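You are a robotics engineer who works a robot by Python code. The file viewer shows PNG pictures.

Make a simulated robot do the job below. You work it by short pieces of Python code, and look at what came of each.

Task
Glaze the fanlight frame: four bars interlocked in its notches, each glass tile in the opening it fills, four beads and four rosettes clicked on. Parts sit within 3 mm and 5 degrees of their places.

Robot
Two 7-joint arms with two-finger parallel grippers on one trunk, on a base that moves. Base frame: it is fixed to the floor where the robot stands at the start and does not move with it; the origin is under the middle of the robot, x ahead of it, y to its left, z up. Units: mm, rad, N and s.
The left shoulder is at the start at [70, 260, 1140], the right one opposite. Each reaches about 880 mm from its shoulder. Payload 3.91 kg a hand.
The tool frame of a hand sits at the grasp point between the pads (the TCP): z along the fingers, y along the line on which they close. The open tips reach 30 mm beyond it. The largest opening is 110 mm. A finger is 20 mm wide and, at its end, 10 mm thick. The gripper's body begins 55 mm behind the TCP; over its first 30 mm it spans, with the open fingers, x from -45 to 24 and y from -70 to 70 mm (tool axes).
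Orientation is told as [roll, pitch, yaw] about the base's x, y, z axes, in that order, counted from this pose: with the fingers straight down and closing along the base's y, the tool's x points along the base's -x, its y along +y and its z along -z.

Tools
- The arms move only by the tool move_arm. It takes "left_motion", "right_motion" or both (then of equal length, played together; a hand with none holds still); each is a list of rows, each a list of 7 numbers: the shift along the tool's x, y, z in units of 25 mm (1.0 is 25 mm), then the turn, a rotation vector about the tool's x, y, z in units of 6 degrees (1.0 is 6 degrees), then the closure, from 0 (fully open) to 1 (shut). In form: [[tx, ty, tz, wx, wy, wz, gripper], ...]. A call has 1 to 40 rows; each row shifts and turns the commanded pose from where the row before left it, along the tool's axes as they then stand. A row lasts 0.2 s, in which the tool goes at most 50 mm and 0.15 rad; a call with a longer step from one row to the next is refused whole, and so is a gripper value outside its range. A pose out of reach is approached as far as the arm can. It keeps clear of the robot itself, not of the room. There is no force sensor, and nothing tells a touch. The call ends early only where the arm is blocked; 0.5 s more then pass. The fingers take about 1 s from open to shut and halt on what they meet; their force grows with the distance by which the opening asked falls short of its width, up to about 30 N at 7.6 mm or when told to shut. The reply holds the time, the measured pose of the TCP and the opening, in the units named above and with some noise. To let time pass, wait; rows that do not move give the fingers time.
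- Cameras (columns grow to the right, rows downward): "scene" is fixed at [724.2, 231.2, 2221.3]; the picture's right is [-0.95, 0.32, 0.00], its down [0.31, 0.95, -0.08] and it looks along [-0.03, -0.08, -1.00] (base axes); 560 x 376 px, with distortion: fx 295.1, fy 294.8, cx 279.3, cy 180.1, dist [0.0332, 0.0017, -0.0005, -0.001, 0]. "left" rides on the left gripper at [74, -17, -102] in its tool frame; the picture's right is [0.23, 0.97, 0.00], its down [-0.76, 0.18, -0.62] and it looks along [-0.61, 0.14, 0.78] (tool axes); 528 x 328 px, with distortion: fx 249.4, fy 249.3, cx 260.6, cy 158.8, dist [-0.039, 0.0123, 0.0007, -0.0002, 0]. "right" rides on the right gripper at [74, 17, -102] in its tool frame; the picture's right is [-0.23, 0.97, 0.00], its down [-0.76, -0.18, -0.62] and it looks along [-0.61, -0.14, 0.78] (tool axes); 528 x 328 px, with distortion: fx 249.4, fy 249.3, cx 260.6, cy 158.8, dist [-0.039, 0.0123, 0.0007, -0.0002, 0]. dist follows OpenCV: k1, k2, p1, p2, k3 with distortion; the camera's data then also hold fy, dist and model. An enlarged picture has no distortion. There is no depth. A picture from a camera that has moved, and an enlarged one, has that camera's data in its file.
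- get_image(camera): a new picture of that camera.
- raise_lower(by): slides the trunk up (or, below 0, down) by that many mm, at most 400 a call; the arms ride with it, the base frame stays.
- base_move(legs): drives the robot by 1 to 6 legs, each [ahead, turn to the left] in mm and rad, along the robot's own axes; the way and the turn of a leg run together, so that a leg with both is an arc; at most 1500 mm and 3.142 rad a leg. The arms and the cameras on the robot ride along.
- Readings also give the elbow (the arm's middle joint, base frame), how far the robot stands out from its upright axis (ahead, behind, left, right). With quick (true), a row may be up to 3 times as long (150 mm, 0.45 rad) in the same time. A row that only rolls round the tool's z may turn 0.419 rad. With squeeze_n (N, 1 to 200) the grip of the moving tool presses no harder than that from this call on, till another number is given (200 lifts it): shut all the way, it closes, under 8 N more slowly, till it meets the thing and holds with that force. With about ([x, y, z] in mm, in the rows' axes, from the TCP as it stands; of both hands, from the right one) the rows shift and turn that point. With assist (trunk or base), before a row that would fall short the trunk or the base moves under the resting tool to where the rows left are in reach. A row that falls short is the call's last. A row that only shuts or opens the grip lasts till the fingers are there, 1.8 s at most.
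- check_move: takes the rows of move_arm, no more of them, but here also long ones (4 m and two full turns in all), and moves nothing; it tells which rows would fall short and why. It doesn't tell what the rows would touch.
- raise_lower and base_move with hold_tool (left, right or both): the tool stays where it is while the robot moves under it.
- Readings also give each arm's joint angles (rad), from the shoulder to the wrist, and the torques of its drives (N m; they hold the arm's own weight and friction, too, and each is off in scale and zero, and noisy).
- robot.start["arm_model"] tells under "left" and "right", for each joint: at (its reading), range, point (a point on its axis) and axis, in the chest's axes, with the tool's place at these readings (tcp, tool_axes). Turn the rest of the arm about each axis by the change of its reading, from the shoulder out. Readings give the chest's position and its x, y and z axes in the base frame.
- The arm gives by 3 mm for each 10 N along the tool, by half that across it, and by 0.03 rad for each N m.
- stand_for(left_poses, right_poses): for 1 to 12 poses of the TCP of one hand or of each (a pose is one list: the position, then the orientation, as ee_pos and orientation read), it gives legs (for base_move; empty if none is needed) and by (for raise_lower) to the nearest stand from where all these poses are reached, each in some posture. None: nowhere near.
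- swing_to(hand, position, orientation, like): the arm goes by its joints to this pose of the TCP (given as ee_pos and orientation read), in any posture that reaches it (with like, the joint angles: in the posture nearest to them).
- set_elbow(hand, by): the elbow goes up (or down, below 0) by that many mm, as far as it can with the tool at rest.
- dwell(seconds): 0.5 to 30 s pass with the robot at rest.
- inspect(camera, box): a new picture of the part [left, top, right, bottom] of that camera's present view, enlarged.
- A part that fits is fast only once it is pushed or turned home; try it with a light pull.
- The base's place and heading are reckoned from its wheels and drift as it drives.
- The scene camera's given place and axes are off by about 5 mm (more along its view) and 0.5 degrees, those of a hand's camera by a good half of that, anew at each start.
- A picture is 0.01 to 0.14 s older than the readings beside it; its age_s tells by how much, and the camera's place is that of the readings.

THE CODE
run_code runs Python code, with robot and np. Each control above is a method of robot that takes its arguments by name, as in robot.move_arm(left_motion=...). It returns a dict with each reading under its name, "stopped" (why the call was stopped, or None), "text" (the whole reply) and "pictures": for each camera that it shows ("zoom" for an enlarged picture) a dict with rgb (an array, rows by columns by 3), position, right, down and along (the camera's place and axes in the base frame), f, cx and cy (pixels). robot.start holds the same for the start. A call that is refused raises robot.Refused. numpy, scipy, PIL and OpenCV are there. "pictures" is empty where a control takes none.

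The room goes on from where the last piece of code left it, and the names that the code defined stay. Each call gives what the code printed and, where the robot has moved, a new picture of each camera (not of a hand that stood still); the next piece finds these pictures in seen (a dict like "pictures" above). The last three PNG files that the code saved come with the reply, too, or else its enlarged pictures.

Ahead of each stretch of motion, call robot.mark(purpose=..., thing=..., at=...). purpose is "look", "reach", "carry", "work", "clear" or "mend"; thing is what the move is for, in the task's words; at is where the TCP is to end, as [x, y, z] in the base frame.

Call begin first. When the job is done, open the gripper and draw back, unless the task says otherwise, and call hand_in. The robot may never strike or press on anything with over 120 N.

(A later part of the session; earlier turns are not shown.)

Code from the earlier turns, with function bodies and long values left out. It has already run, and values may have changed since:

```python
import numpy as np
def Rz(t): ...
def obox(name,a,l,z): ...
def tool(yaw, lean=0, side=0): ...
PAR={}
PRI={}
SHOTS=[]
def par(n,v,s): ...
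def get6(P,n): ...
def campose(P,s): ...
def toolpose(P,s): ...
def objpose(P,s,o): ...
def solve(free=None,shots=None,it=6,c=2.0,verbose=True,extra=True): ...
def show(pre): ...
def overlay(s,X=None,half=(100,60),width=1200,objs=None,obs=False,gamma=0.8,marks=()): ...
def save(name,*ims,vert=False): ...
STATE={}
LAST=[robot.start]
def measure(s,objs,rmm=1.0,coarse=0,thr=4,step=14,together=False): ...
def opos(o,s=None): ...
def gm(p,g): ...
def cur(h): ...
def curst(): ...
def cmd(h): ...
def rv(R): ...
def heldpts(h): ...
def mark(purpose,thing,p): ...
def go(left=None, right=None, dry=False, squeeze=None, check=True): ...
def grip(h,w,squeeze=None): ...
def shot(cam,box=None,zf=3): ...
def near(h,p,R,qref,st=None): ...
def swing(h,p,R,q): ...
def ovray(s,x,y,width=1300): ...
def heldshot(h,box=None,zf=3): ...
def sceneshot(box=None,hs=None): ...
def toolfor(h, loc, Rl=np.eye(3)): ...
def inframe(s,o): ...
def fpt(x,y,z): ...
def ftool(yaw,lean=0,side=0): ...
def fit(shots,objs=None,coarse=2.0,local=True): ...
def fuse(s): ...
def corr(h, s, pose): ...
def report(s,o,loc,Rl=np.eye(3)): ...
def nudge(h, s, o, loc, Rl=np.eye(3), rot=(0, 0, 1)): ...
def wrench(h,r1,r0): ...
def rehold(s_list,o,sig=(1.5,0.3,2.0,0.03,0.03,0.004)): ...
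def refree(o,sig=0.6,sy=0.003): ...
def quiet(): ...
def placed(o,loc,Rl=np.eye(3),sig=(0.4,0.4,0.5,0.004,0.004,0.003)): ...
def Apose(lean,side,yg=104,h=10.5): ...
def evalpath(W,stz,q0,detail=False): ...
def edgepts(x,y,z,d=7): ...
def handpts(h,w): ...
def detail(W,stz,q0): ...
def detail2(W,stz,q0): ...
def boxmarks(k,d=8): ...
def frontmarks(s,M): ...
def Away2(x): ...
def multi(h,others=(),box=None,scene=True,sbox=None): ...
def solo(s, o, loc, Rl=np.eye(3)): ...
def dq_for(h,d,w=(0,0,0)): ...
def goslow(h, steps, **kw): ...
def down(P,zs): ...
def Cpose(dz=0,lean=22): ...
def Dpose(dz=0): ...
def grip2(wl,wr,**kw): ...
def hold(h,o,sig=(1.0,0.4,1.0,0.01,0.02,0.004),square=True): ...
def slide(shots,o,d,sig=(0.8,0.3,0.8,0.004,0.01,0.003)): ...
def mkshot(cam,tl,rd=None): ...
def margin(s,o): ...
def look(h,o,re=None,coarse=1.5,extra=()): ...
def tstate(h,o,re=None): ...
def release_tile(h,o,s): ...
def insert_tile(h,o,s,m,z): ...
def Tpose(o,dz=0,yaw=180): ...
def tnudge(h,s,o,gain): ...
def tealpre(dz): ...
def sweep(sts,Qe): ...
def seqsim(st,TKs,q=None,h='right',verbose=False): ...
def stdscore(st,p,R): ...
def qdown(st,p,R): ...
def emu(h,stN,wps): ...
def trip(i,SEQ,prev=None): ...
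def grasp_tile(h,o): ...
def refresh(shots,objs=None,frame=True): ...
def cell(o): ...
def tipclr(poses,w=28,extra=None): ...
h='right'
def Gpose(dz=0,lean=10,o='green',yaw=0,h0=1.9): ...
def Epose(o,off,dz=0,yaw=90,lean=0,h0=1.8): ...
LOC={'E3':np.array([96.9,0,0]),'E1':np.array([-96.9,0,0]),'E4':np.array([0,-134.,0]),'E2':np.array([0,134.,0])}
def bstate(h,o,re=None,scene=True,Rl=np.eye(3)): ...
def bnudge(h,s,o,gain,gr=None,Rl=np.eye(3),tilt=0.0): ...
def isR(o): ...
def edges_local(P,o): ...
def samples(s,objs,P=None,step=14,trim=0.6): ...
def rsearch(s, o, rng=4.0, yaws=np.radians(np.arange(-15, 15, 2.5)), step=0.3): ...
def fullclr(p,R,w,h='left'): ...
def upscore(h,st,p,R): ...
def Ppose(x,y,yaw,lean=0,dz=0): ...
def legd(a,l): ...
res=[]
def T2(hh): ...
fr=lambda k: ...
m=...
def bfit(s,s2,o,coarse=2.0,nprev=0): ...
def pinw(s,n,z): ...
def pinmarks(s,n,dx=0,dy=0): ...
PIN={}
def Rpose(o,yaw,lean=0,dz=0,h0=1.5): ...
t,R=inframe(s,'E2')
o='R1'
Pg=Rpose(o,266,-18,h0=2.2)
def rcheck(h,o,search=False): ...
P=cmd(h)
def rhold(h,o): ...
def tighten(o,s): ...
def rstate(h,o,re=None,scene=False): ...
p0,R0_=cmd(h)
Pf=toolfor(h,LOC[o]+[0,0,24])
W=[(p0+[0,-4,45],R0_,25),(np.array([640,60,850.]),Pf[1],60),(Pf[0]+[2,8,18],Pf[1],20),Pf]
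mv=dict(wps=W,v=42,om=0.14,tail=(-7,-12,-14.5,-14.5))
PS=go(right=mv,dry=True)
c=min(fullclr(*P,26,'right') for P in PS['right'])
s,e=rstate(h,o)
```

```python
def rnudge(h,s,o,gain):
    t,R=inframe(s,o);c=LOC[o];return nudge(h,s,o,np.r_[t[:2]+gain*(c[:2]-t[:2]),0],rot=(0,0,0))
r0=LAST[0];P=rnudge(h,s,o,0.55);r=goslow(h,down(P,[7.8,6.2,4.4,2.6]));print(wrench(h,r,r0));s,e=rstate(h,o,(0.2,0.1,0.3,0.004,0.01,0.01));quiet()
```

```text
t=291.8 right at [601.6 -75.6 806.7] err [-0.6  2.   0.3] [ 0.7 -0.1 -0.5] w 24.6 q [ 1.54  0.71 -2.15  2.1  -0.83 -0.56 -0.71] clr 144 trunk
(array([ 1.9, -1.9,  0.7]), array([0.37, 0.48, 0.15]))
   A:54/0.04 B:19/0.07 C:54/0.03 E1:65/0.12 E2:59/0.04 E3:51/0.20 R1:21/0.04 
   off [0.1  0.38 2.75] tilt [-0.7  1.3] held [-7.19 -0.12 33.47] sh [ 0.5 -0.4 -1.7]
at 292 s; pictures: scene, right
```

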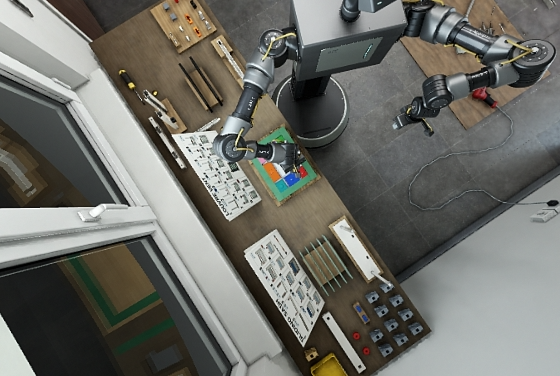

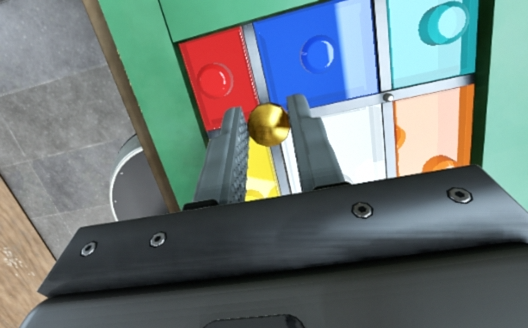

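```python
mark('work','rosette',toolfor(h,LOC[o])[0])
P=rnudge(h,s,o,0.4);r=goslow(h,down(P,[0.6,-1.8,-4.2,-6.4,-7.8,-7.8]));print(wrench(h,r,r0));s,e=rstate(h,o,(0.4,0.1,0.8,0.004,0.03,0.02));z1=e[2]
if z1<1.3:
    r=goslow(h,down(P,[-4.5,-1,z1+1.6,z1+2.7]));print(wrench(h,r,r0));s,e=rstate(h,o,(0.4,0.1,0.8,0.004,0.03,0.02))
save('a.png',overlay(s,fpt(*LOC[o]),(50,35),900));quiet()
```

```text
t=293.1 right at [600.5 -77.7 802. ] err [-1.6  0.   6.2] [ 9.6 -4.1 -2.7] w 24.7 q [ 1.53  0.71 -2.15  2.09 -0.82 -0.57 -0.72] clr 144 trunk
(array([ 4.5,  2.9, 10.4]), array([-0.16,  0.22,  0.09]))
   A:54/0.03 B:20/0.11 C:54/0.05 E1:67/0.05 E2:57/0.04 E3:48/0.20 R1:17/0.04 
   off [-0.34  0.45 -0.75] tilt [-4.9 -4.6] held [-7.09 -0.12 33.24] sh [ 0.9  0.3 -0. ]
 t=294.0 right at [600.7 -77.5 802. ] err [-1.4  0.3 -3.6] [ 0.7 -0.1 -1.5] w 24.7 q [ 1.55  0.7  -2.17  2.1  -0.82 -0.56 -0.7 ] clr 144 trunk
(array([-2. ,  2.3, -9.6]), array([0.52, 0.37, 0.2 ]))
   A:54/0.03 B:19/0.11 C:54/0.04 E1:68/0.06 E2:57/0.03 E3:48/0.21 R1:17/0.04 
   off [-0.34  0.43 -0.73] tilt [-1.  -2.8] held [-7.01 -0.12 33.18] sh [ 1.2  0.3 -0.9]
at 294 s; pictures: scene, right, a.png
```

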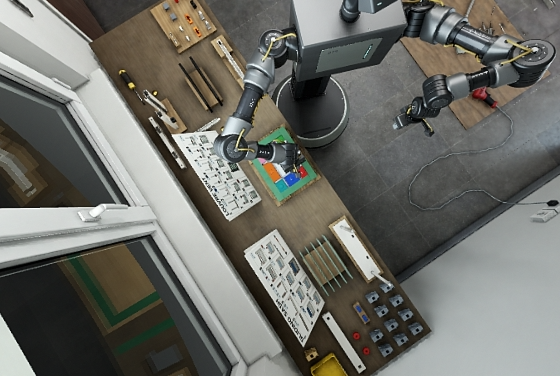

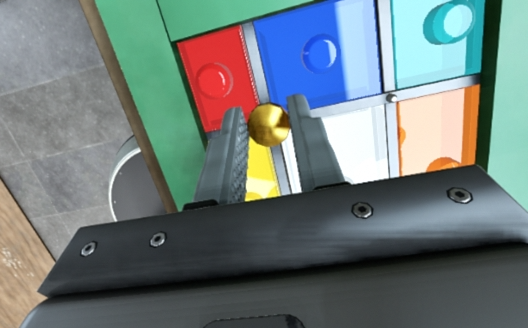

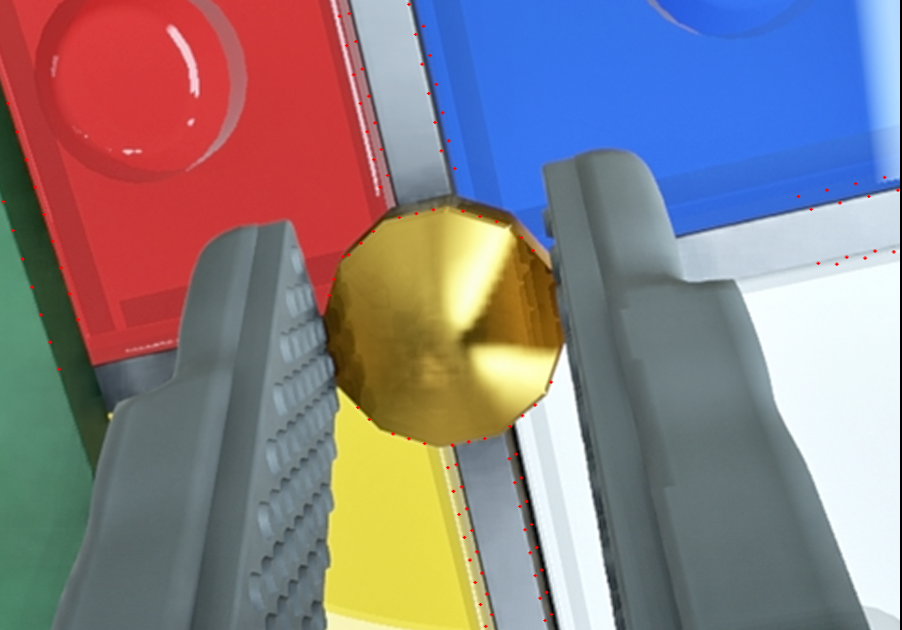

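```python
s2=sceneshot((212,118,240,144));print(rsearch(s2,'R2',4.))
for c in (0,0): m=measure(s2,['R2'],0.9,c,step=6);solve(free=lambda k:k.startswith('R2.'),shots=[s2],verbose=False,extra=False)
print(m);show('R2.');save('a.png',overlay(s2,opos('R2')[0],(40,40),600,objs=['R2']));quiet()
res=[]
for hh,A_,L_,H_ in (('right',(230,270,310,340),(150,200,250,300,350),(30,45,60,75)),('left',(170,200,230,260,290),(50,100,150,200),(-25,-10,5,20))):
  for a in A_:
    for l in L_:
      if legd(a,l)<350: continue
      for hd in H_:
        st=[a,l,np.radians(hd),1200];g=min(upscore(hh,st,*Rpose('R4',275,10,dz))[0] for dz in (0,110))
        if g<20: continue
        pp={n:int(max(min(upscore(hh,st,*Ppose(*PIN[n][:2],y,10,dz))[0] for dz in (0,35)) for y in (90,135,180,225,270))) for n in ('P1','P2','P4')}
        res.append((min(int(g),max(pp.values())),hh,a,l,hd,int(g),pp))
for hh in ('right','left'):
    for x in sorted([x for x in res if x[1]==hh],key=lambda x:-x[0])[:10]: print(x)
```

```text
[-1]
Traceback (most recent call last):
  File "code198", line 2, in <module>
    for c in (0,0): m=measure(s2,['R2'],0.9,c,step=6);solve(free=lambda k:k.startswith('R2.'),shots=[s2],verbose=False,extra=False)
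                                                      ~~~~~^^^^^^^^^^^^^^^^^^^^^^^^^^^^^^^^^^^^^^^^^^^^^^^^^^^^^^^^^^^^^^^^^^^^^^^^
ValueError: zero-size array to reduction operation maximum which has no identity
at 294 s; pictures: 2605_zoom.png
```

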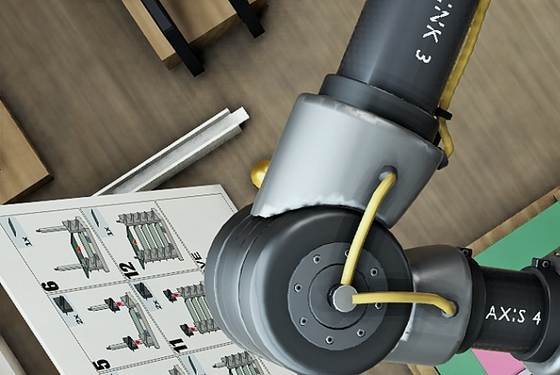

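```python
cand=[]
for x in SHOTS:
    t,R=campose(PAR,x);C=(opos('R2')[0]-t)@R
    if C[2]<20: continue
    for p in x['tiles']:
        u=C[0]/C[2]*p['f']+p['cx'];v=C[1]/C[2]*p['f']+p['cy'];H,W=p['rgb'].shape[:2]
        if 25<u<W-25 and 25<v<H-25:
            c=np.asarray(p['rgb'])[int(v)-2:int(v)+3,int(u)-2:int(u)+3].reshape(-1,3).mean(0)
            if c[0]>110 and c[2]<0.62*c[0]: cand.append((x['id'],x['cam'],round(p['f']/C[2],1)));break
print(cand)
ids={x['id']:x for x in SHOTS}
sc=[c[0] for c in cand if c[1]=='scene'];hc=sorted([c for c in cand if c[1]!='scene'],key=lambda c:-c[2])
ims=[]
for i in sc[-1:]+[c[0] for c in hc[:2]]:
    x=ids[i];p=opos('R2')[0];ims.append(overlay(x,p+[0,-15,0],(70,70),560,objs=[],marks=[np.array([p+[a,l,0] for a in range(-40,41,20) for l in range(-60,41,20)])]))
save('a.png',*ims);quiet()
```

```text
[(0, 'scene', np.float64(1.2)), (3, 'right', np.float64(1.3)), (5, 'right', np.float64(1.6)), (121, 'right', np.float64(2.0))]
at 294 s; pictures: a.png
```

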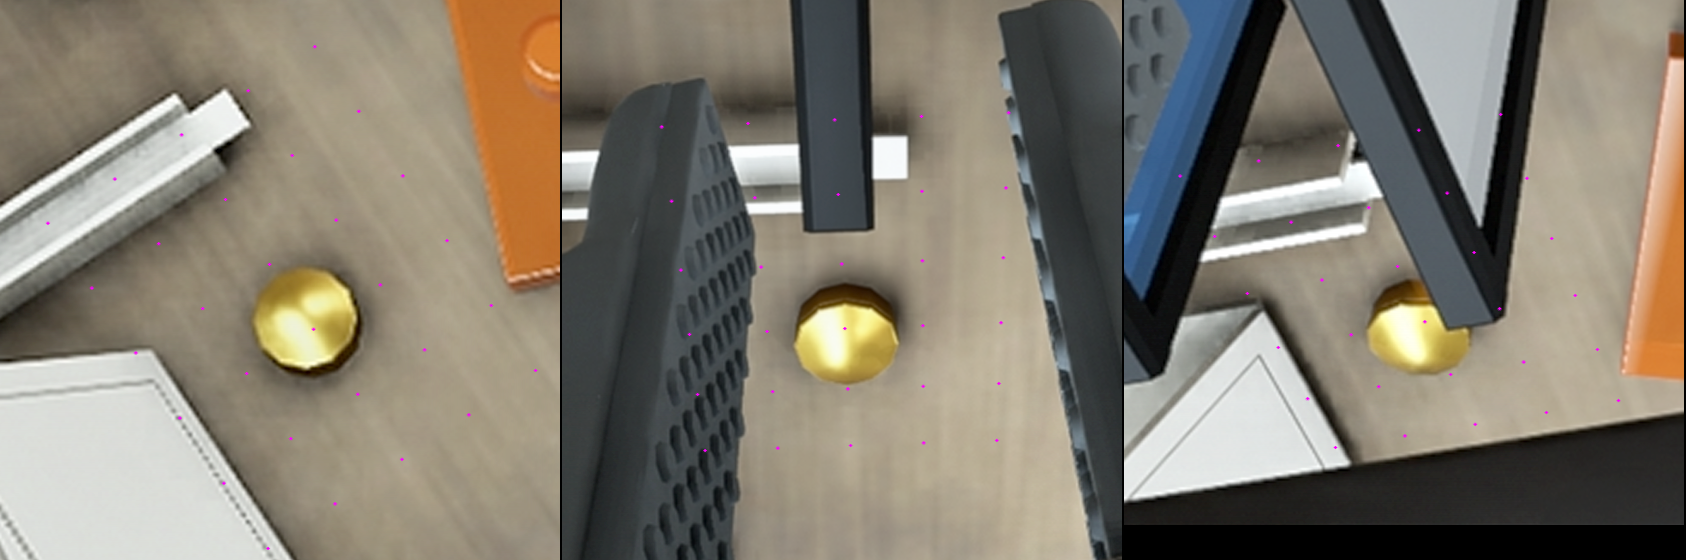

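```python
obox('hprof',(762,960),(-512,-487),(741,764))
sh=[ids[121],ids[0]]
for x in sh: x['state']=dict(x['state']);x['state']['R2']=STATE['R2']
print(rsearch(sh[0],'R2',4.))
for c in (1.0,0): m=[measure(x,['R2'],0.8,c,step=6) for x in sh];solve(free=lambda k:k.startswith('R2.'),shots=sh,verbose=False,extra=False)
print(m);show('R2.');save('a.png',*[overlay(x,opos('R2')[0]+[0,0,5],(25,25),450,objs=['R2']) for x in sh]);quiet()
res=[]
for hh,A_,L_,H_ in (('right',(230,270,310,340),(150,200,250,300,350),(30,45,60,75)),('left',(170,200,230,260,290),(50,100,150,200),(-25,-10,5,20))):
  for a in A_:
    for l in L_:
      if legd(a,l)<350: continue
      for hd in H_:
        st=[a,l,np.radians(hd),1200];g=min(upscore(hh,st,*Rpose('R4',275,10,dz))[0] for dz in (0,110))
        if g<20: continue
        pp={n:int(max(min(upscore(hh,st,*Ppose(*PIN[n][:2],y,10,dz))[0] for dz in (0,35)) for y in (90,135,180,225,270))) for n in ('P1','P2','P4')}
        res.append((min(int(g),max(pp.values())),hh,a,l,hd,int(g),pp))
for hh in ('right','left'):
    for x in sorted([x for x in res if x[1]==hh],key=lambda x:-x[0])[:12]: print(x)
```

```text
[ 2.58 -0.4  -1.6  -0.04]
['R2:34/0.14', 'R2:16/0.22']
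R2.a=779.78(0.07) R2.l=-447.72(0.14) R2.y=0.2196(0.0461) R2.z=-0.25(0.20)
(21, 'right', 230, 350, 60, 21, {'P1': 4, 'P2': 26, 'P4': 37})
(20, 'right', 270, 300, 60, 20, {'P1': -98, 'P2': 17, 'P4': 30})
(1, 'right', 230, 250, 75, 21, {'P1': -98, 'P2': -98, 'P4': 1})
(-98, 'right', 230, 300, 75, 20, {'P1': -98, 'P2': -98, 'P4': -98})
(35, 'left', 290, 150, -25, 35, {'P1': 1, 'P2': 10, 'P4': 49})
(34, 'left', 260, 200, -25, 34, {'P1': -99, 'P2': -99, 'P4': 36})
(32, 'left', 290, 200, -25, 32, {'P1': -99, 'P2': -99, 'P4': 32})
(30, 'left', 260, 150, -25, 30, {'P1': 5, 'P2': 12, 'P4': 53})
(26, 'left', 230, 200, -25, 26, {'P1': -99, 'P2': -99, 'P4': 38})
(23, 'left', 200, 200, -25, 23, {'P1': -99, 'P2': -99, 'P4': 40})
(20, 'left', 230, 150, -25, 20, {'P1': 9, 'P2': 12, 'P4': 57})
(8, 'left', 290, 150, -10, 26, {'P1': -99, 'P2': -99, 'P4': 8})
(-99, 'left', 260, 200, -10, 25, {'P1': -99, 'P2': -99, 'P4': -99})
(-99, 'left', 290, 200, -10, 34, {'P1': -99, 'P2': -99, 'P4': -99})
at 294 s; pictures: a.png
```

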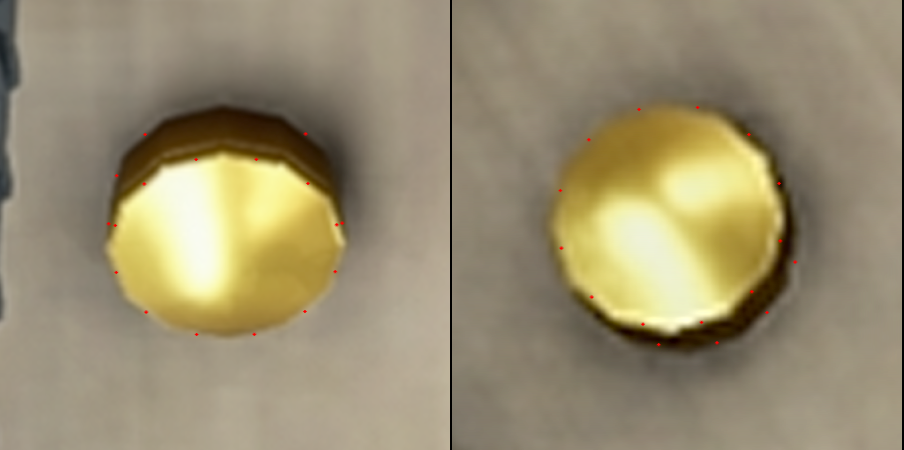

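```python
s=[x for x in SHOTS if x['cam']=='right'][-1];t,R=inframe(s,'R1')
o='R2';YW,LN=164,-8;Pg=Rpose(o,YW,LN,25);print(fullclr(*Rpose(o,YW,LN),35,'right'))
p0,R0_=cmd(h)
W=[(p0+[0,0,36],R0_,22),(np.array([705,-250,850.]),tool(215,-10),70),(Pg[0]+[-22,25,30],Pg[1],30),Pg]
mv=dict(wps=W,v=45,om=0.14)
PS=go(right=mv,dry=True);c=min(fullclr(*P,35,'right') for P in PS['right']);print(c);assert c[0]>14
mark('clear','rosette',cur(h)[0]+[0,0,36]);r=grip(h,35);placed('R1',[t[0],t[1],-0.5],Rz(rv(R)[2]),sig=(0.5,0.5,0.6,0.01,0.01,0.03))
mark('reach','rosette',Rpose(o,YW,LN)[0]);r=go(right=mv)
s,d,yw,low=rcheck(h,o)
save('a.png',overlay(s,opos(o)[0]+[0,0,6],(80,50),1100,objs=[o]));quiet()
```

```text
(2.4, 'hprof')
 right 17 rows; arm 90 plates@16; hand 24 hprof@16; ikerr 0.0; jm 0.07; q [ 1.9   1.87 -2.43  2.25 -1.22 -0.55  0.25]
 check: every row is in reach
(10.8, 'hprof')
Traceback (most recent call last):
  File "code201", line 6, in <module>
    PS=go(right=mv,dry=True);c=min(fullclr(*P,35,'right') for P in PS['right']);print(c);assert c[0]>14
                                                                                                ^^^^^^^
AssertionError
at 294 s; pictures: scene
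```

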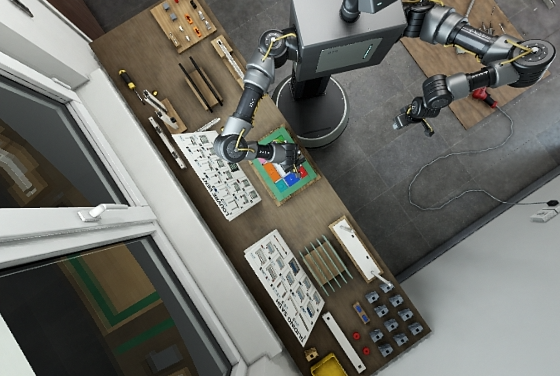

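```python
st=curst()
for yw in (74,104,134,164,194,254,284):
    print(yw,[(ln,*fullclr(*Rpose('R2',yw,ln),35,'right'),int(upscore('right',st,*Rpose('R2',yw,ln))[0]),int(upscore('right',st,*Rpose('R2',yw,ln,55))[0])) for ln in (6,0,-6,-10,-14)])
```

```text
74 [(6, -9.5, 'plates', 57, 54), (0, 0.7, 'plates', 71, 57), (-6, 6.1, 'LV', 70, 61), (-10, 5.9, 'LV', 67, 65), (-14, 5.7, 'LV', -98, 45)]
104 [(6, -9.5, 'plates', 57, 61), (0, 0.7, 'plates', 71, 57), (-6, 5.0, 'LV', 77, 54), (-10, 5.0, 'LV', 77, 52), (-14, 5.3, 'LV', 59, 30)]
134 [(6, 6.4, 'hprof', 61, 67), (0, 6.7, 'hprof', 71, 57), (-6, 7.1, 'LV', 71, 47), (-10, 6.6, 'LV', 66, 41), (-14, 6.5, 'LV', -98, 36)]
164 [(6, 2.0, 'hprof', 61, 71), (0, 2.1, 'hprof', 71, 57), (-6, 2.3, 'hprof', 67, 43), (-10, 2.4, 'hprof', 60, 35), (-14, 2.9, 'hprof', 54, 28)]
194 [(6, -2.0, 'LV', 61, 71), (0, -2.0, 'LV', 71, 57), (-6, 2.1, 'hprof', 66, 43), (-10, 2.0, 'hprof', 59, 35), (-14, 2.0, 'hprof', 53, 29)]
254 [(6, 6.1, 'LV', 70, 61), (0, 5.7, 'LV', 71, 57), (-6, 4.9, 'LV', 57, 54), (-10, 4.8, 'LV', 48, 53), (-14, 5.1, 'LV', 39, 53)]
284 [(6, 5.0, 'LV', 77, 54), (0, 5.8, 'LV', 71, 57), (-6, 6.1, 'LV', 57, 61), (-10, 6.0, 'LV', 48, 65), (-14, 5.8, 'LV', 39, 70)]
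at 294 s; pictures: none, as the robot has not moved
```

```python
YW,LN=134,-5;Pg=Rpose(o,YW,LN,25);print(fullclr(*Rpose(o,YW,LN),33,'right'))
W=[(p0+[0,0,36],R0_,22),(np.array([700,-250,850.]),tool(195,-10),70),(Pg[0]+[-25,20,30],Pg[1],30),Pg]
mv=dict(wps=W,v=45,om=0.145,w=33,wfrom=1.5)
PS=go(right=mv,dry=True);c=min(fullclr(*P,35,'right') for P in PS['right']);print(c);assert c[0]>12
mark('clear','rosette',cur(h)[0]+[0,0,36]);r=grip(h,33);placed('R1',[t[0],t[1],-0.5],Rz(rv(R)[2]),sig=(0.5,0.5,0.6,0.01,0.01,0.03))
mark('reach','rosette',Rpose(o,YW,LN)[0]);r=go(right=mv)
s,d,yw,low=rcheck(h,o)
hp=np.array([[a,-487,z] for a in range(762,900,10) for z in (741,764)]);LVf=np.array([[817,l,745] for l in range(-466,-380,10)])
save('a.png',overlay(s,opos(o)[0]+[0,0,6],(80,50),1100,objs=[o],marks=[hp,LVf]));quiet()
```

```text
(7.8, 'hprof')
 right 20 rows; arm 93 plates@19; hand 13 hprof@19; ikerr 0.0; jm 0.08; q [ 1.95  1.87 -2.44  2.2  -1.27 -0.45  0.76]
 check: every row is in reach
(12.8, 'hprof')
 t=294.6 right at [602.4 -78.5 807.3] err [ 0.3 -0.8  1.7] [-0.3  0.9 -1.1] w 32.4 q [ 1.56  0.7  -2.17  2.1  -0.82 -0.55 -0.7 ] clr 144 trunk
 right 20 rows; arm 93 plates@19; hand 13 hprof@19; ikerr 0.0; jm 0.08; q [ 1.94  1.86 -2.44  2.2  -1.27 -0.44  0.76]
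 t=299.2 right at [ 778.5 -445.4  799.5] err [-0.3  1.3  1. ] [-1.9  3.4  0.4] w 32.4 q [ 1.51  1.76 -2.17  2.2  -1.07 -0.43  0.78] clr 93 plates
[ 2.77 -1.1   0.1   0.04]
R2:33/0.05 rosette mid in tool [-2.95  0.92 54.08] facet off -0.6 deg lowest tip over its base 28.37
R2.a=778.54(0.08) R2.l=-447.34(0.12) R2.y=0.2561(0.0246) R2.z=-1.08(0.37)
at 299 s; pictures: scene, right, a.png
```

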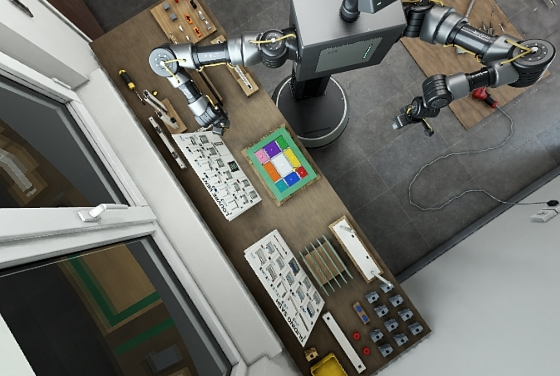

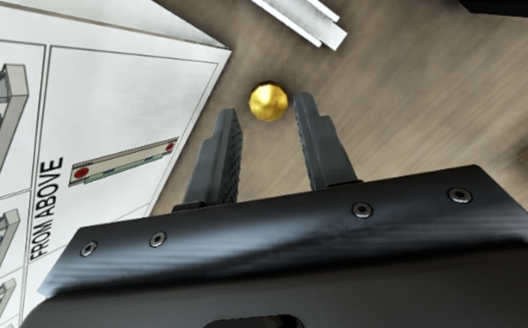

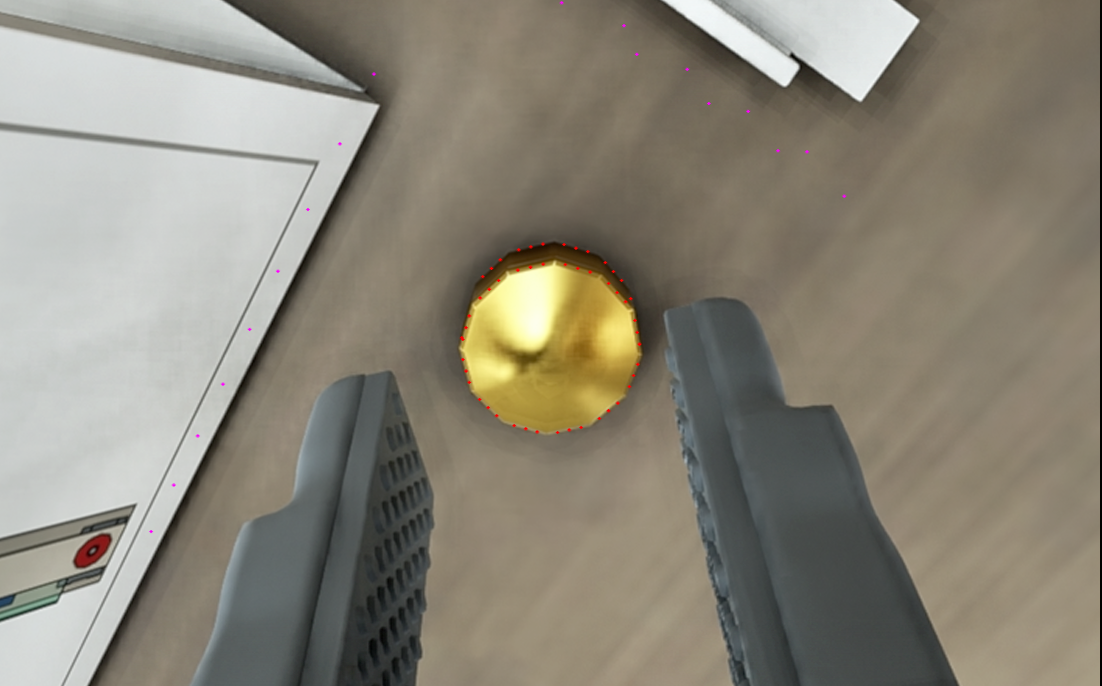

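```python
def rdescend(h,o,s,low,lean,tgt=2.4):
    tp,tR=toolpose(PAR,s);p,R=opos(o);x=tR[:,0]*[1,1,0];x/=np.linalg.norm(x);want=p-np.clip(lean/4.5,-4,4)*x;d=want-(tp+tR[:,2]*30);d[2]=tgt-low;print('step',np.round(d,2))
    P=cmd(h);return go(right=dict(wps=[(P[0]+d,P[1])],v=16),check=False) if h=='right' else go(left=dict(wps=[(P[0]+d,P[1])],v=16),check=False)
r=rdescend(h,o,s,low,LN);s,d,yw,low=rcheck(h,o)
if abs(d[1])<3 and abs(d[0])<6 and 0.5<low<3.9:
    r=grip(h,0);s=rhold(h,o);tighten(o,s)
save('a.png',overlay(s,objpose(PAR,s,o)[0]+[0,0,6],(40,30),800,objs=[o]));quiet()
```

```text
step [ -0.53  -0.88 -25.97]
 t=300.4 right at [ 776.8 -447.5  772.5] err [-1.5 -0.  -0. ] [-1.9  3.4  0.4] w 32.4 q [ 1.41  1.7  -2.23  2.14 -0.9  -0.46  0.74] clr 79 plates
[ 2.7 -0.2 -0.5  0. ]
R2:34/0.07 rosette mid in tool [-0.81 -0.48 27.11] facet off -0.4 deg lowest tip over its base 1.32
R2.a=778.30(0.08) R2.l=-447.81(0.12) R2.y=0.2512(0.0218) R2.z=-0.92(0.31)
 t=301.2 right at [ 776.7 -447.3  772.3] err [-1.5  0.2 -0.2] [-1.9  3.4  0.4] w 25.2 q [ 1.41  1.7  -2.23  2.14 -0.9  -0.46  0.74] clr 80 plates
R2:25/0.12
h175R2_0=0.93(0.30) h175R2_1=0.52(0.11) h175R2_2=0.21(0.47) h175R2_3=-0.0087(0.0086) h175R2_4=0.0280(0.0097) h175R2_5=-0.0142(0.0251)
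held at [-0.38 -0.41 32.18]
R2:26/0.15 held at [-0.91 -0.49 32.75]
at 301 s; pictures: scene, right, a.png
```

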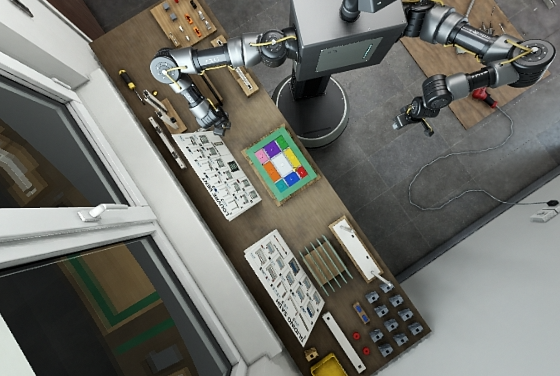

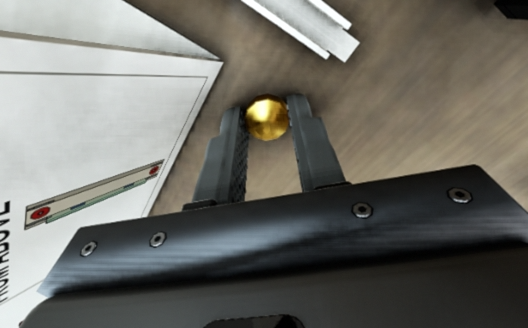

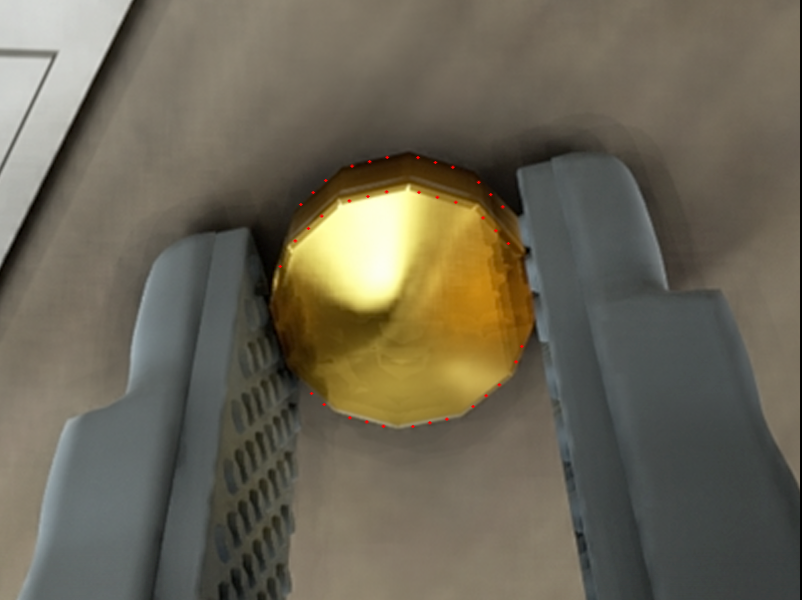

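```python
LOC[o]=PIN['P2'];p0,R0_=cmd(h);Pf=toolfor(h,LOC[o]+[0,0,24],Rz(np.radians(30)))
W=[(p0+[-4,3,50],R0_,25),(np.array([725,-300,848.]),Pf[1],60),(Pf[0]+[5,-10,18],Pf[1],20),Pf]
mv=dict(wps=W,v=42,om=0.14,tail=(-7,-12,-14.5,-14.5))
PS=go(right=mv,dry=True);c=min(fullclr(*P,26,'right') for P in PS['right']);print(c,[round(min((heldpts(h)@R.T+p)[:,2])) for p,R in PS['right']]);assert c[0]>12
mark('carry','rosette',toolfor(h,LOC[o],Rz(np.radians(30)))[0]);r=go(right=mv)
s,e=rstate(h,o)
save('a.png',overlay(s,fpt(*LOC[o]),(90,60),1200));quiet()
```

```text
right 15 rows; arm 87 plates@0; hand 22 hprof@0; ikerr 0.1; jm 0.12; q [ 1.46  0.9  -1.95  2.13 -1.29 -0.32  1.39]
 check: every row is in reach
(14.7, 'hprof') [755, 781, 796, 802, 808, 812, 813, 813, 811, 802, 793, 786, 781, 778, 778]
 right 15 rows; arm 87 plates@0; hand 22 hprof@0; ikerr 0.1; jm 0.12; q [ 1.46  0.9  -1.95  2.13 -1.29 -0.32  1.39]
 t=304.4 right at [ 671.  -183.3  811.1] err [-0.1 -0.2 -0.1] [0.9 4.4 3.3] w 25.2 q [ 1.56  0.87 -2.09  2.15 -1.2  -0.3   1.41] clr 149 LV
   A:45/0.02 B:32/0.03 C:12/0.07 D:18/0.02 E1:7/0.14 E2:8/0.13 E3:67/0.29 E4:112/0.15 R2:26/0.06 
   off [-0.9  -0.17  8.46] tilt [ 2.9 -1.4] held [-1.23 -0.27 33.31] sh [ 0.2 -0.1 -1.3]
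at 304 s; pictures: scene, right, a.png
```

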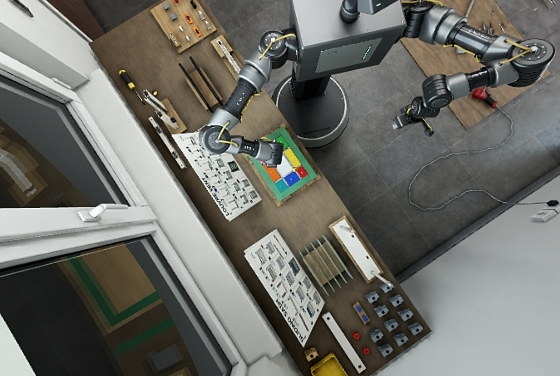

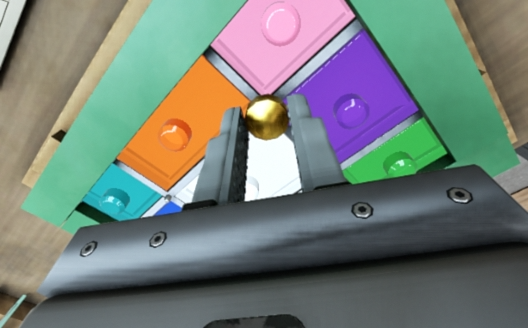

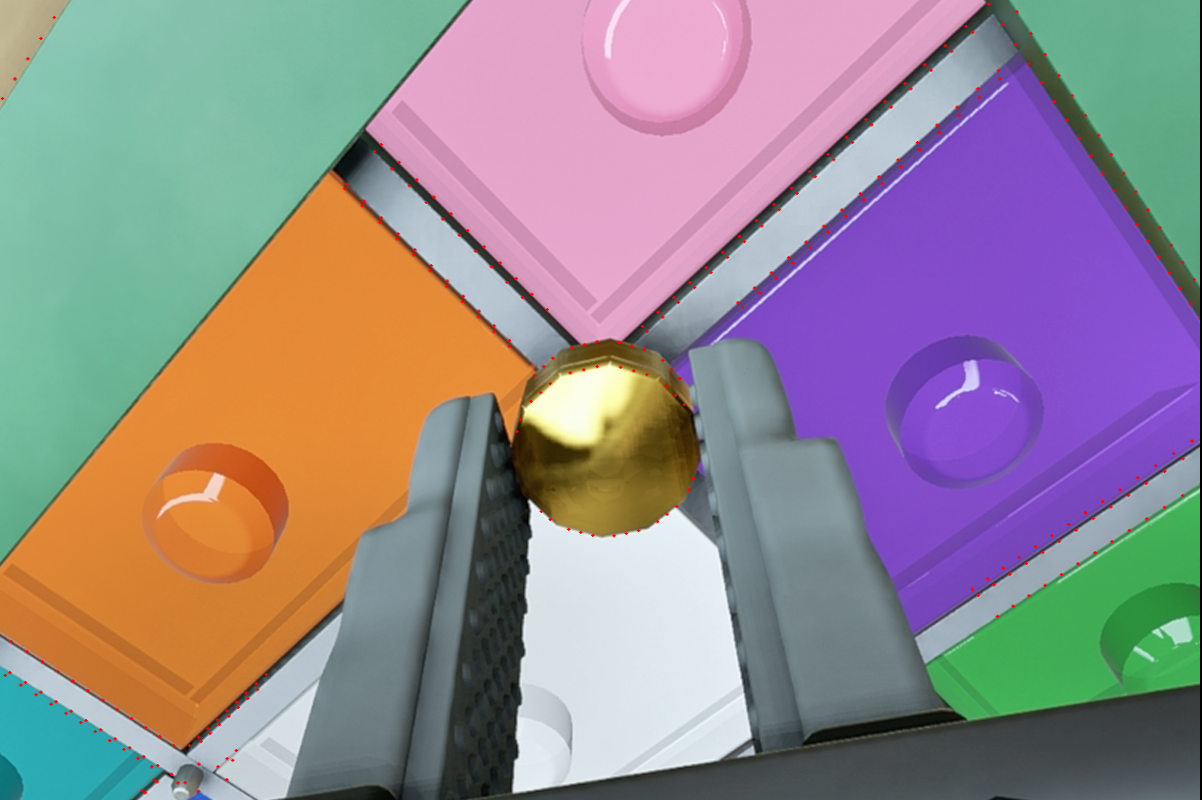

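```python
r0=LAST[0];P=rnudge(h,s,o,0.5);r=goslow(h,down(P,[7.2,5.6,3.8,2.0]));print(wrench(h,r,r0));s,e=rstate(h,o,(0.2,0.1,0.3,0.004,0.01,0.01));quiet()
```

```text
t=305.6 right at [ 671.  -182.1  804.1] err [-0.5  0.9 -0.7] [0.9 4.4 3.3] w 25.2 q [ 1.54  0.87 -2.09  2.13 -1.19 -0.31  1.4 ] clr 147 LV
(array([-0.7,  0.3,  0.6]), array([-0.06, -0.  , -0.11]))
   A:40/0.02 B:33/0.06 C:10/0.02 D:18/0.03 E1:4/0.16 E2:4/0.23 E3:65/0.26 E4:108/0.15 R2:26/0.05 
   off [-0.58  0.25  1.72] tilt [-5.2  2.8] held [-1.16 -0.22 33.31] sh [ 0.2 -0.  -0.6]
at 306 s; pictures: scene, right
```

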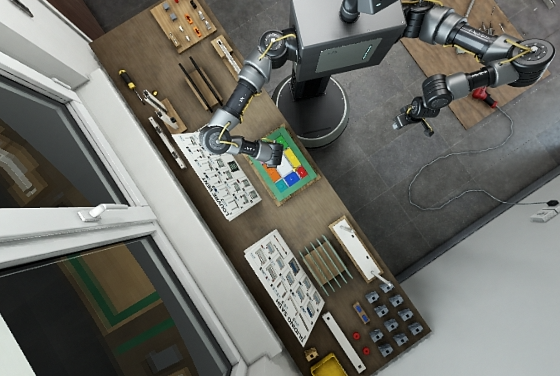

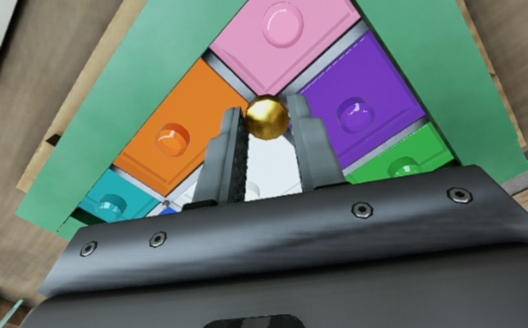

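```python
mark('work','rosette',toolfor(h,LOC[o],Rz(np.radians(30)))[0])
P=rnudge(h,s,o,0.3);r=goslow(h,down(P,[-0.3,-2.8,-5.2,-7.4,-8.8,-8.8]));print(wrench(h,r,r0));s,e=rstate(h,o,(0.4,0.1,0.8,0.004,0.03,0.02));z1=e[2]
if z1<0.8:
    r=goslow(h,down(P,[-5.5,-2,z1+1.6,z1+2.8]));print(wrench(h,r,r0));s,e=rstate(h,o,(0.4,0.1,0.8,0.004,0.03,0.02))
save('a.png',overlay(s,fpt(*LOC[o]),(50,35),900));quiet()
```

```text
t=306.9 right at [ 670.1 -183.6  800.4] err [-1.5 -0.5  6.1] [2.4 1.1 5.6] w 25.3 q [ 1.53  0.87 -2.09  2.12 -1.18 -0.32  1.38] clr 144 LV
(array([-1.3, -0.4, 15.7]), array([-0.34, -0.25, -0.05]))
   A:35/0.03 B:32/0.06 C:10/0.03 D:19/0.06 E1:1/0.21 E2:2/0.42 E3:64/0.19 E4:105/0.16 R2:19/0.07 
   off [-1.3   0.48 -2.03] tilt [-5.7 -0.4] held [-1.51 -0.23 32.2 ] sh [ 0.1 -0.4 -1.2]
 t=308.0 right at [ 669.5 -181.4  803.8] err [-2.2  1.7 -0. ] [0.7 2.1 5.4] w 25.2 q [ 1.54  0.87 -2.09  2.13 -1.19 -0.31  1.4 ] clr 145 LV
(array([ 1.5, -1.5, -0.4]), array([0.5 , 0.59, 0.04]))
   A:40/0.03 B:33/0.07 C:11/0.03 D:18/0.04 E1:4/0.13 E2:4/0.23 E3:65/0.29 E4:108/0.15 R2:27/0.06 
   off [-0.99  0.28  2.65] tilt [-14.7   7.2] held [-1.14 -0.2  31.84] sh [ 0.9 -0.7 -0.9]
at 308 s; pictures: scene, a.png
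```

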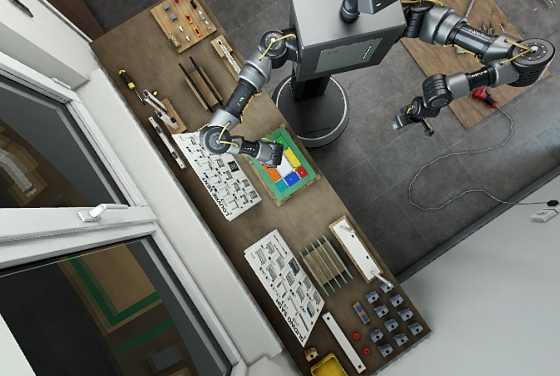

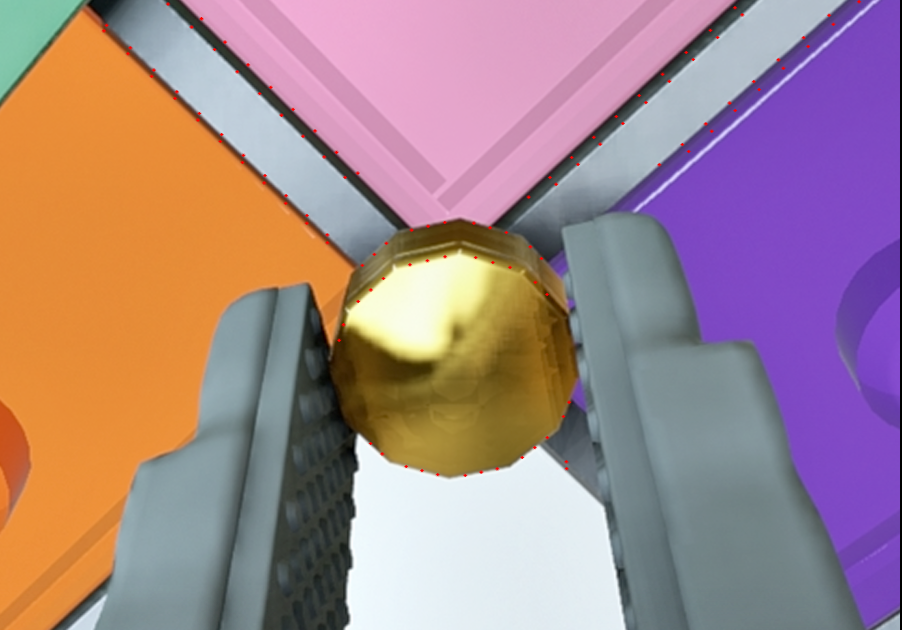

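```python
mark('mend','rosette',cur(h)[0])
Pc=cmd(h);r=goslow(h,[(Pc[0]+[0,0,-0.8],Pc[1])]);r=grip(h,30);r=grip(h,0)
k=STATE[o];v=get6(PAR,k[1]);s=shot(h);rehold([s],o,(1.5,0.3,2.5,0.01,0.01,0.03));key=STATE[o][1]
tp,tR=toolpose(PAR,s);dv=tR.T@[0,0,-2.2]
for i in range(3): PAR[key+str(i)]=dv[i];PRI[key+str(i)]=(dv[i],(1.5,0.3,1.2)[i])
for c in (2,0.6,0): m=measure(s,[o],0.6,c);solve(free=lambda k:k.startswith(key),shots=[s],verbose=False,extra=False)
print(m);s,e=rstate(h,o);tp,tR=toolpose(PAR,s);print('lowest tip over frame',min((tp+tR@[k,0,30])[2] for k in (-10,10))-opos('F')[0][2])
save('a.png',overlay(s,fpt(*LOC[o]),(40,30),900));quiet()
```

```text
t=308.5 right at [ 670.7 -182.7  801.6] err [-1.   0.4 -1.4] [-0.1  2.7  4.3] w 25.2 q [ 1.53  0.87 -2.09  2.12 -1.19 -0.31  1.39] clr 144 LV
 t=309.2 right at [ 670.9 -182.5  801.3] err [-0.8  0.6 -1.7] [-0.1  2.7  4.3] w 29.8 q [ 1.53  0.87 -2.09  2.12 -1.19 -0.31  1.39] clr 144 LV
 t=309.8 right at [ 671.  -182.5  802.1] err [-0.7  0.6 -0.9] [-0.1  2.7  4.3] w 25.2 q [ 1.54  0.87 -2.09  2.12 -1.19 -0.31  1.39] clr 144 LV
R2:27/0.05
   A:35/0.04 B:33/0.10 C:10/0.02 D:18/0.05 E1:3/0.13 E2:4/0.20 E3:65/0.33 E4:107/0.15 R2:27/0.05 
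   off [-0.5   0.49  0.75] tilt [-18.5  10.3] held [-1.16 -0.17 32.7 ] sh [-0.1 -0.8 -0.3]
lowest tip over frame 2.7364547100290793
at 310 s; pictures: scene, a.png
```

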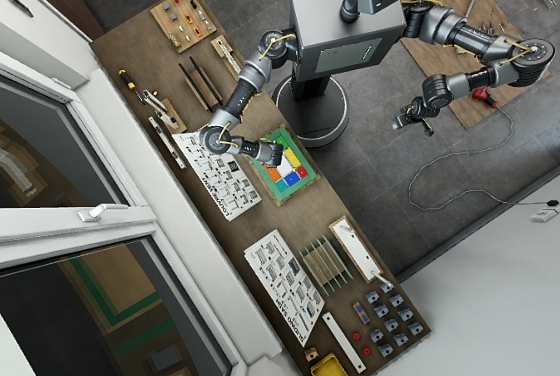

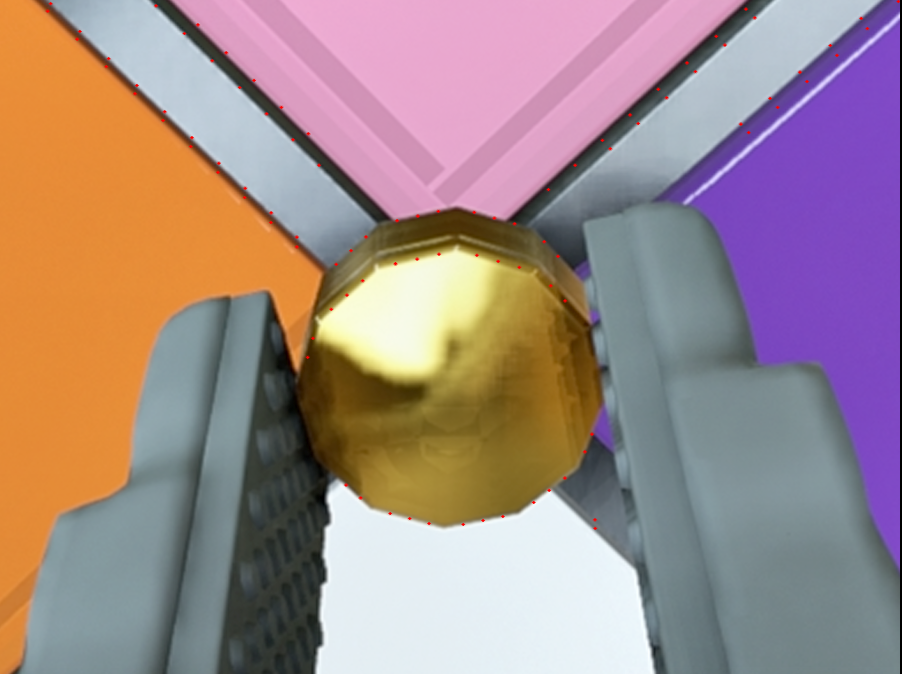

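```python
def zonly(x,o,k0,v0):
    y=dict(x);y['state']=dict(x['state']);y['state'][o]=('held','tz_')+k0[2:];y['obs']={o:x['obs'][o]}
    for i in range(6): par('tz_%d'%i,v0[i],(0.001,0.5,5,1e-5,1e-5,0.05)[i])
    solve(free=lambda k:k.startswith('tz_'),shots=[y],verbose=False,extra=False);return k0[2]+get6(PAR,'tz_')[:3]
for oo in ('R1','R2'):
    L=[x for x in SHOTS if oo in x['state'] and x['state'][oo][0]=='held' and len(x['obs'].get(oo,()))];k0=L[1]['state'][oo];v0=get6(PAR,k0[1])
    for x in L:
        tp,tR=toolpose(PAR,x);hz=zonly(x,oo,k0,v0);print(oo,x['id'],np.round(hz,2),'base z %.2f'%((tp+tR@hz)[2]-opos('F')[0][2]),'low tip %.2f'%(min((tp+tR@[k,0,30])[2] for k in (-10,10))-opos('F')[0][2]))
```

```text
R1 221 [-7.19 -0.24 33.63] base z -28.28 low tip -25.70
R1 222 [-7.19 -0.14 33.49] base z 9.06 low tip 11.50
R1 223 [-7.19 -0.14 33.49] base z 2.72 low tip 5.17
R1 224 [-7.19 -0.16 33.47] base z -1.01 low tip 1.39
R1 225 [-7.19 -0.17 33.45] base z -1.03 low tip 1.37
R2 229 [-1.23 -0.5  33.33] base z -30.09 low tip -27.53
R2 230 [-1.23 -0.25 33.31] base z 8.45 low tip 11.05
R2 231 [-1.23 -0.19 33.33] base z 1.69 low tip 4.31
R2 232 [-1.23 -0.19 31.63] base z -1.43 low tip -0.52
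R2 233 [-1.23 -0.18 31.75] base z 2.73 low tip 3.77
R2 234 [-1.23 -0.14 32.55] base z 1.17 low tip 3.00
R2 235 [-1.23 -0.15 32.53] base z 0.92 low tip 2.74
at 310 s; pictures: none, as the robot has not moved
```

```python
mark('work','rosette',toolfor(h,LOC[o],Rz(np.radians(30)))[0])
P=rnudge(h,s,o,0.3);r=goslow(h,down(P,[3.5,7,8.5,8.5,6.6]));s,e=rstate(h,o,(0.2,0.1,0.3,0.004,0.01,0.01));r0=LAST[0]
if np.hypot(*e[:2])<1.3:
    P=rnudge(h,s,o,0.4);r=goslow(h,down(P,[5,3.4,1.8]));print(wrench(h,r,r0));s,e=rstate(h,o,(0.2,0.1,0.3,0.004,0.01,0.01))
quiet()
```

```text
t=311.3 right at [ 670.8 -182.4  808.7] err [-1.   0.8 -0.2] [-0.1  2.7  4.3] w 25.2 q [ 1.55  0.87 -2.08  2.14 -1.2  -0.3   1.4 ] clr 146 LV
   A:42/0.02 B:33/0.07 C:11/0.05 D:18/0.02 E1:7/0.16 E2:6/0.15 E3:66/0.31 E4:111/0.14 R2:27/0.05 
   off [-0.35  0.41  6.51] tilt [-19.   10.5] held [-1.16 -0.17 32.69] sh [ 0.3 -0.3 -0.8]
 t=312.1 right at [ 671.1 -182.3  805.8] err [-0.8  1.1  1.6] [-0.1  2.7  4.3] w 25.2 q [ 1.54  0.87 -2.08  2.13 -1.2  -0.31  1.39] clr 144 LV
(array([-3.8,  0.8, -1.1]), array([-0.28, -0.86,  0.07]))
   A:39/0.02 B:33/0.11 C:10/0.03 D:18/0.02 E1:5/0.17 E2:4/0.28 E3:65/0.27 E4:109/0.14 R2:27/0.05 
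   off [-0.4   0.3   2.65] tilt [-21.   10.9] held [-1.15 -0.16 32.71] sh [-0.3  0.2 -1.1]
at 312 s; pictures: scene
```

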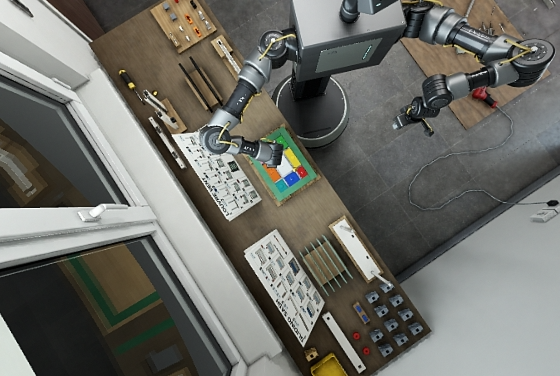

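```python
k0=STATE[o];v0=get6(PAR,k0[1]).copy();hz0=zonly(s,o,k0,v0)
def pstate(h,o):
    s,e=rstate(h,o,(0.4,0.1,0.8,0.004,0.02,0.02));tp,tR=toolpose(PAR,s);hz=zonly(s,o,k0,v0);Fz=opos('F')[0][2];bz=(tp+tR@hz)[2]-Fz
    print('   slip %.2f base z %.2f low tip %.2f'%(hz0[2]-hz[2],bz,min((tp+tR@[k,0,30])[2] for k in (-10,10))-Fz));return s,hz0[2]-hz[2],bz
P=rnudge(h,s,o,0.3);r=goslow(h,down(P,[0.8,-1.2,-3.4,-5.6,-7,-7]));print(wrench(h,r,r0));s,slip,bz=pstate(h,o);quiet()
```

```text
t=313.4 right at [ 669.3 -182.8  801.5] err [-2.8  0.7  7. ] [1.6 1.6 4.5] w 25.3 q [ 1.52  0.87 -2.08  2.12 -1.19 -0.32  1.38] clr 144 LV
(array([-1.8, -2.3, 15.7]), array([ 0.2 , -0.3 ,  0.08]))
   A:34/0.03 B:32/0.06 C:10/0.04 D:19/0.05 E1:1/0.22 E2:2/0.43 E3:64/0.14 E4:106/0.16 R2:19/0.05 
   off [-0.93  0.18 -1.3 ] tilt [-17.2   5.5] held [-1.27 -0.17 32.41] sh [ 1.1 -0.8 -1.3]
   slip 0.42 base z -1.16 low tip 0.40
at 313 s; pictures: scene, right
```

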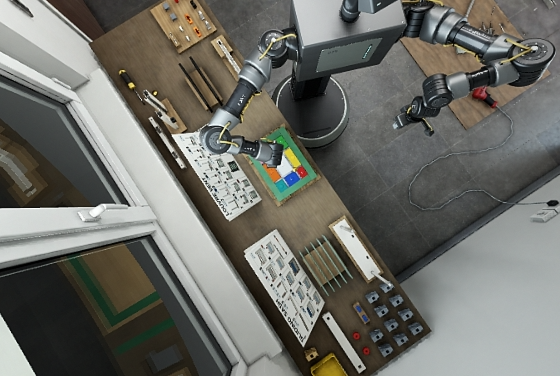

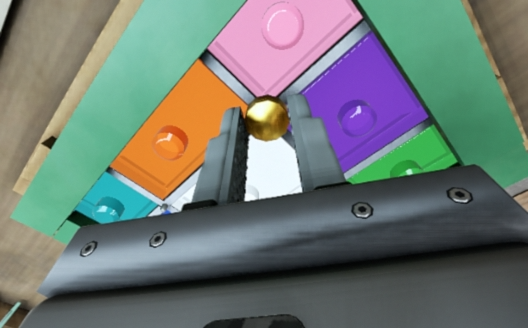

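```python
r=goslow(h,down(P,[-4.5,-1.8,0.2,1.1]));print(wrench(h,r,r0));s,slip,bz=pstate(h,o);quiet()
```

```text
t=314.4 right at [ 669.4 -182.8  801.4] err [-2.7  0.7 -1.2] [0.3 7.1 2.2] w 25.2 q [ 1.54  0.87 -2.11  2.12 -1.17 -0.32  1.39] clr 144 LV
(array([-7.7,  3.3, -9.6]), array([-0.42, -1.22,  0.01]))
   A:34/0.03 B:32/0.02 C:10/0.03 D:19/0.05 E1:2/0.22 E2:2/0.33 E3:64/0.13 E4:106/0.17 R2:19/0.06 
   off [-0.97  0.21 -1.34] tilt [-13.3   5.7] held [-1.32 -0.18 32.41] sh [ 1.4 -0.2 -1.4]
   slip 0.52 base z -1.11 low tip 0.39
at 314 s; pictures: scene
```

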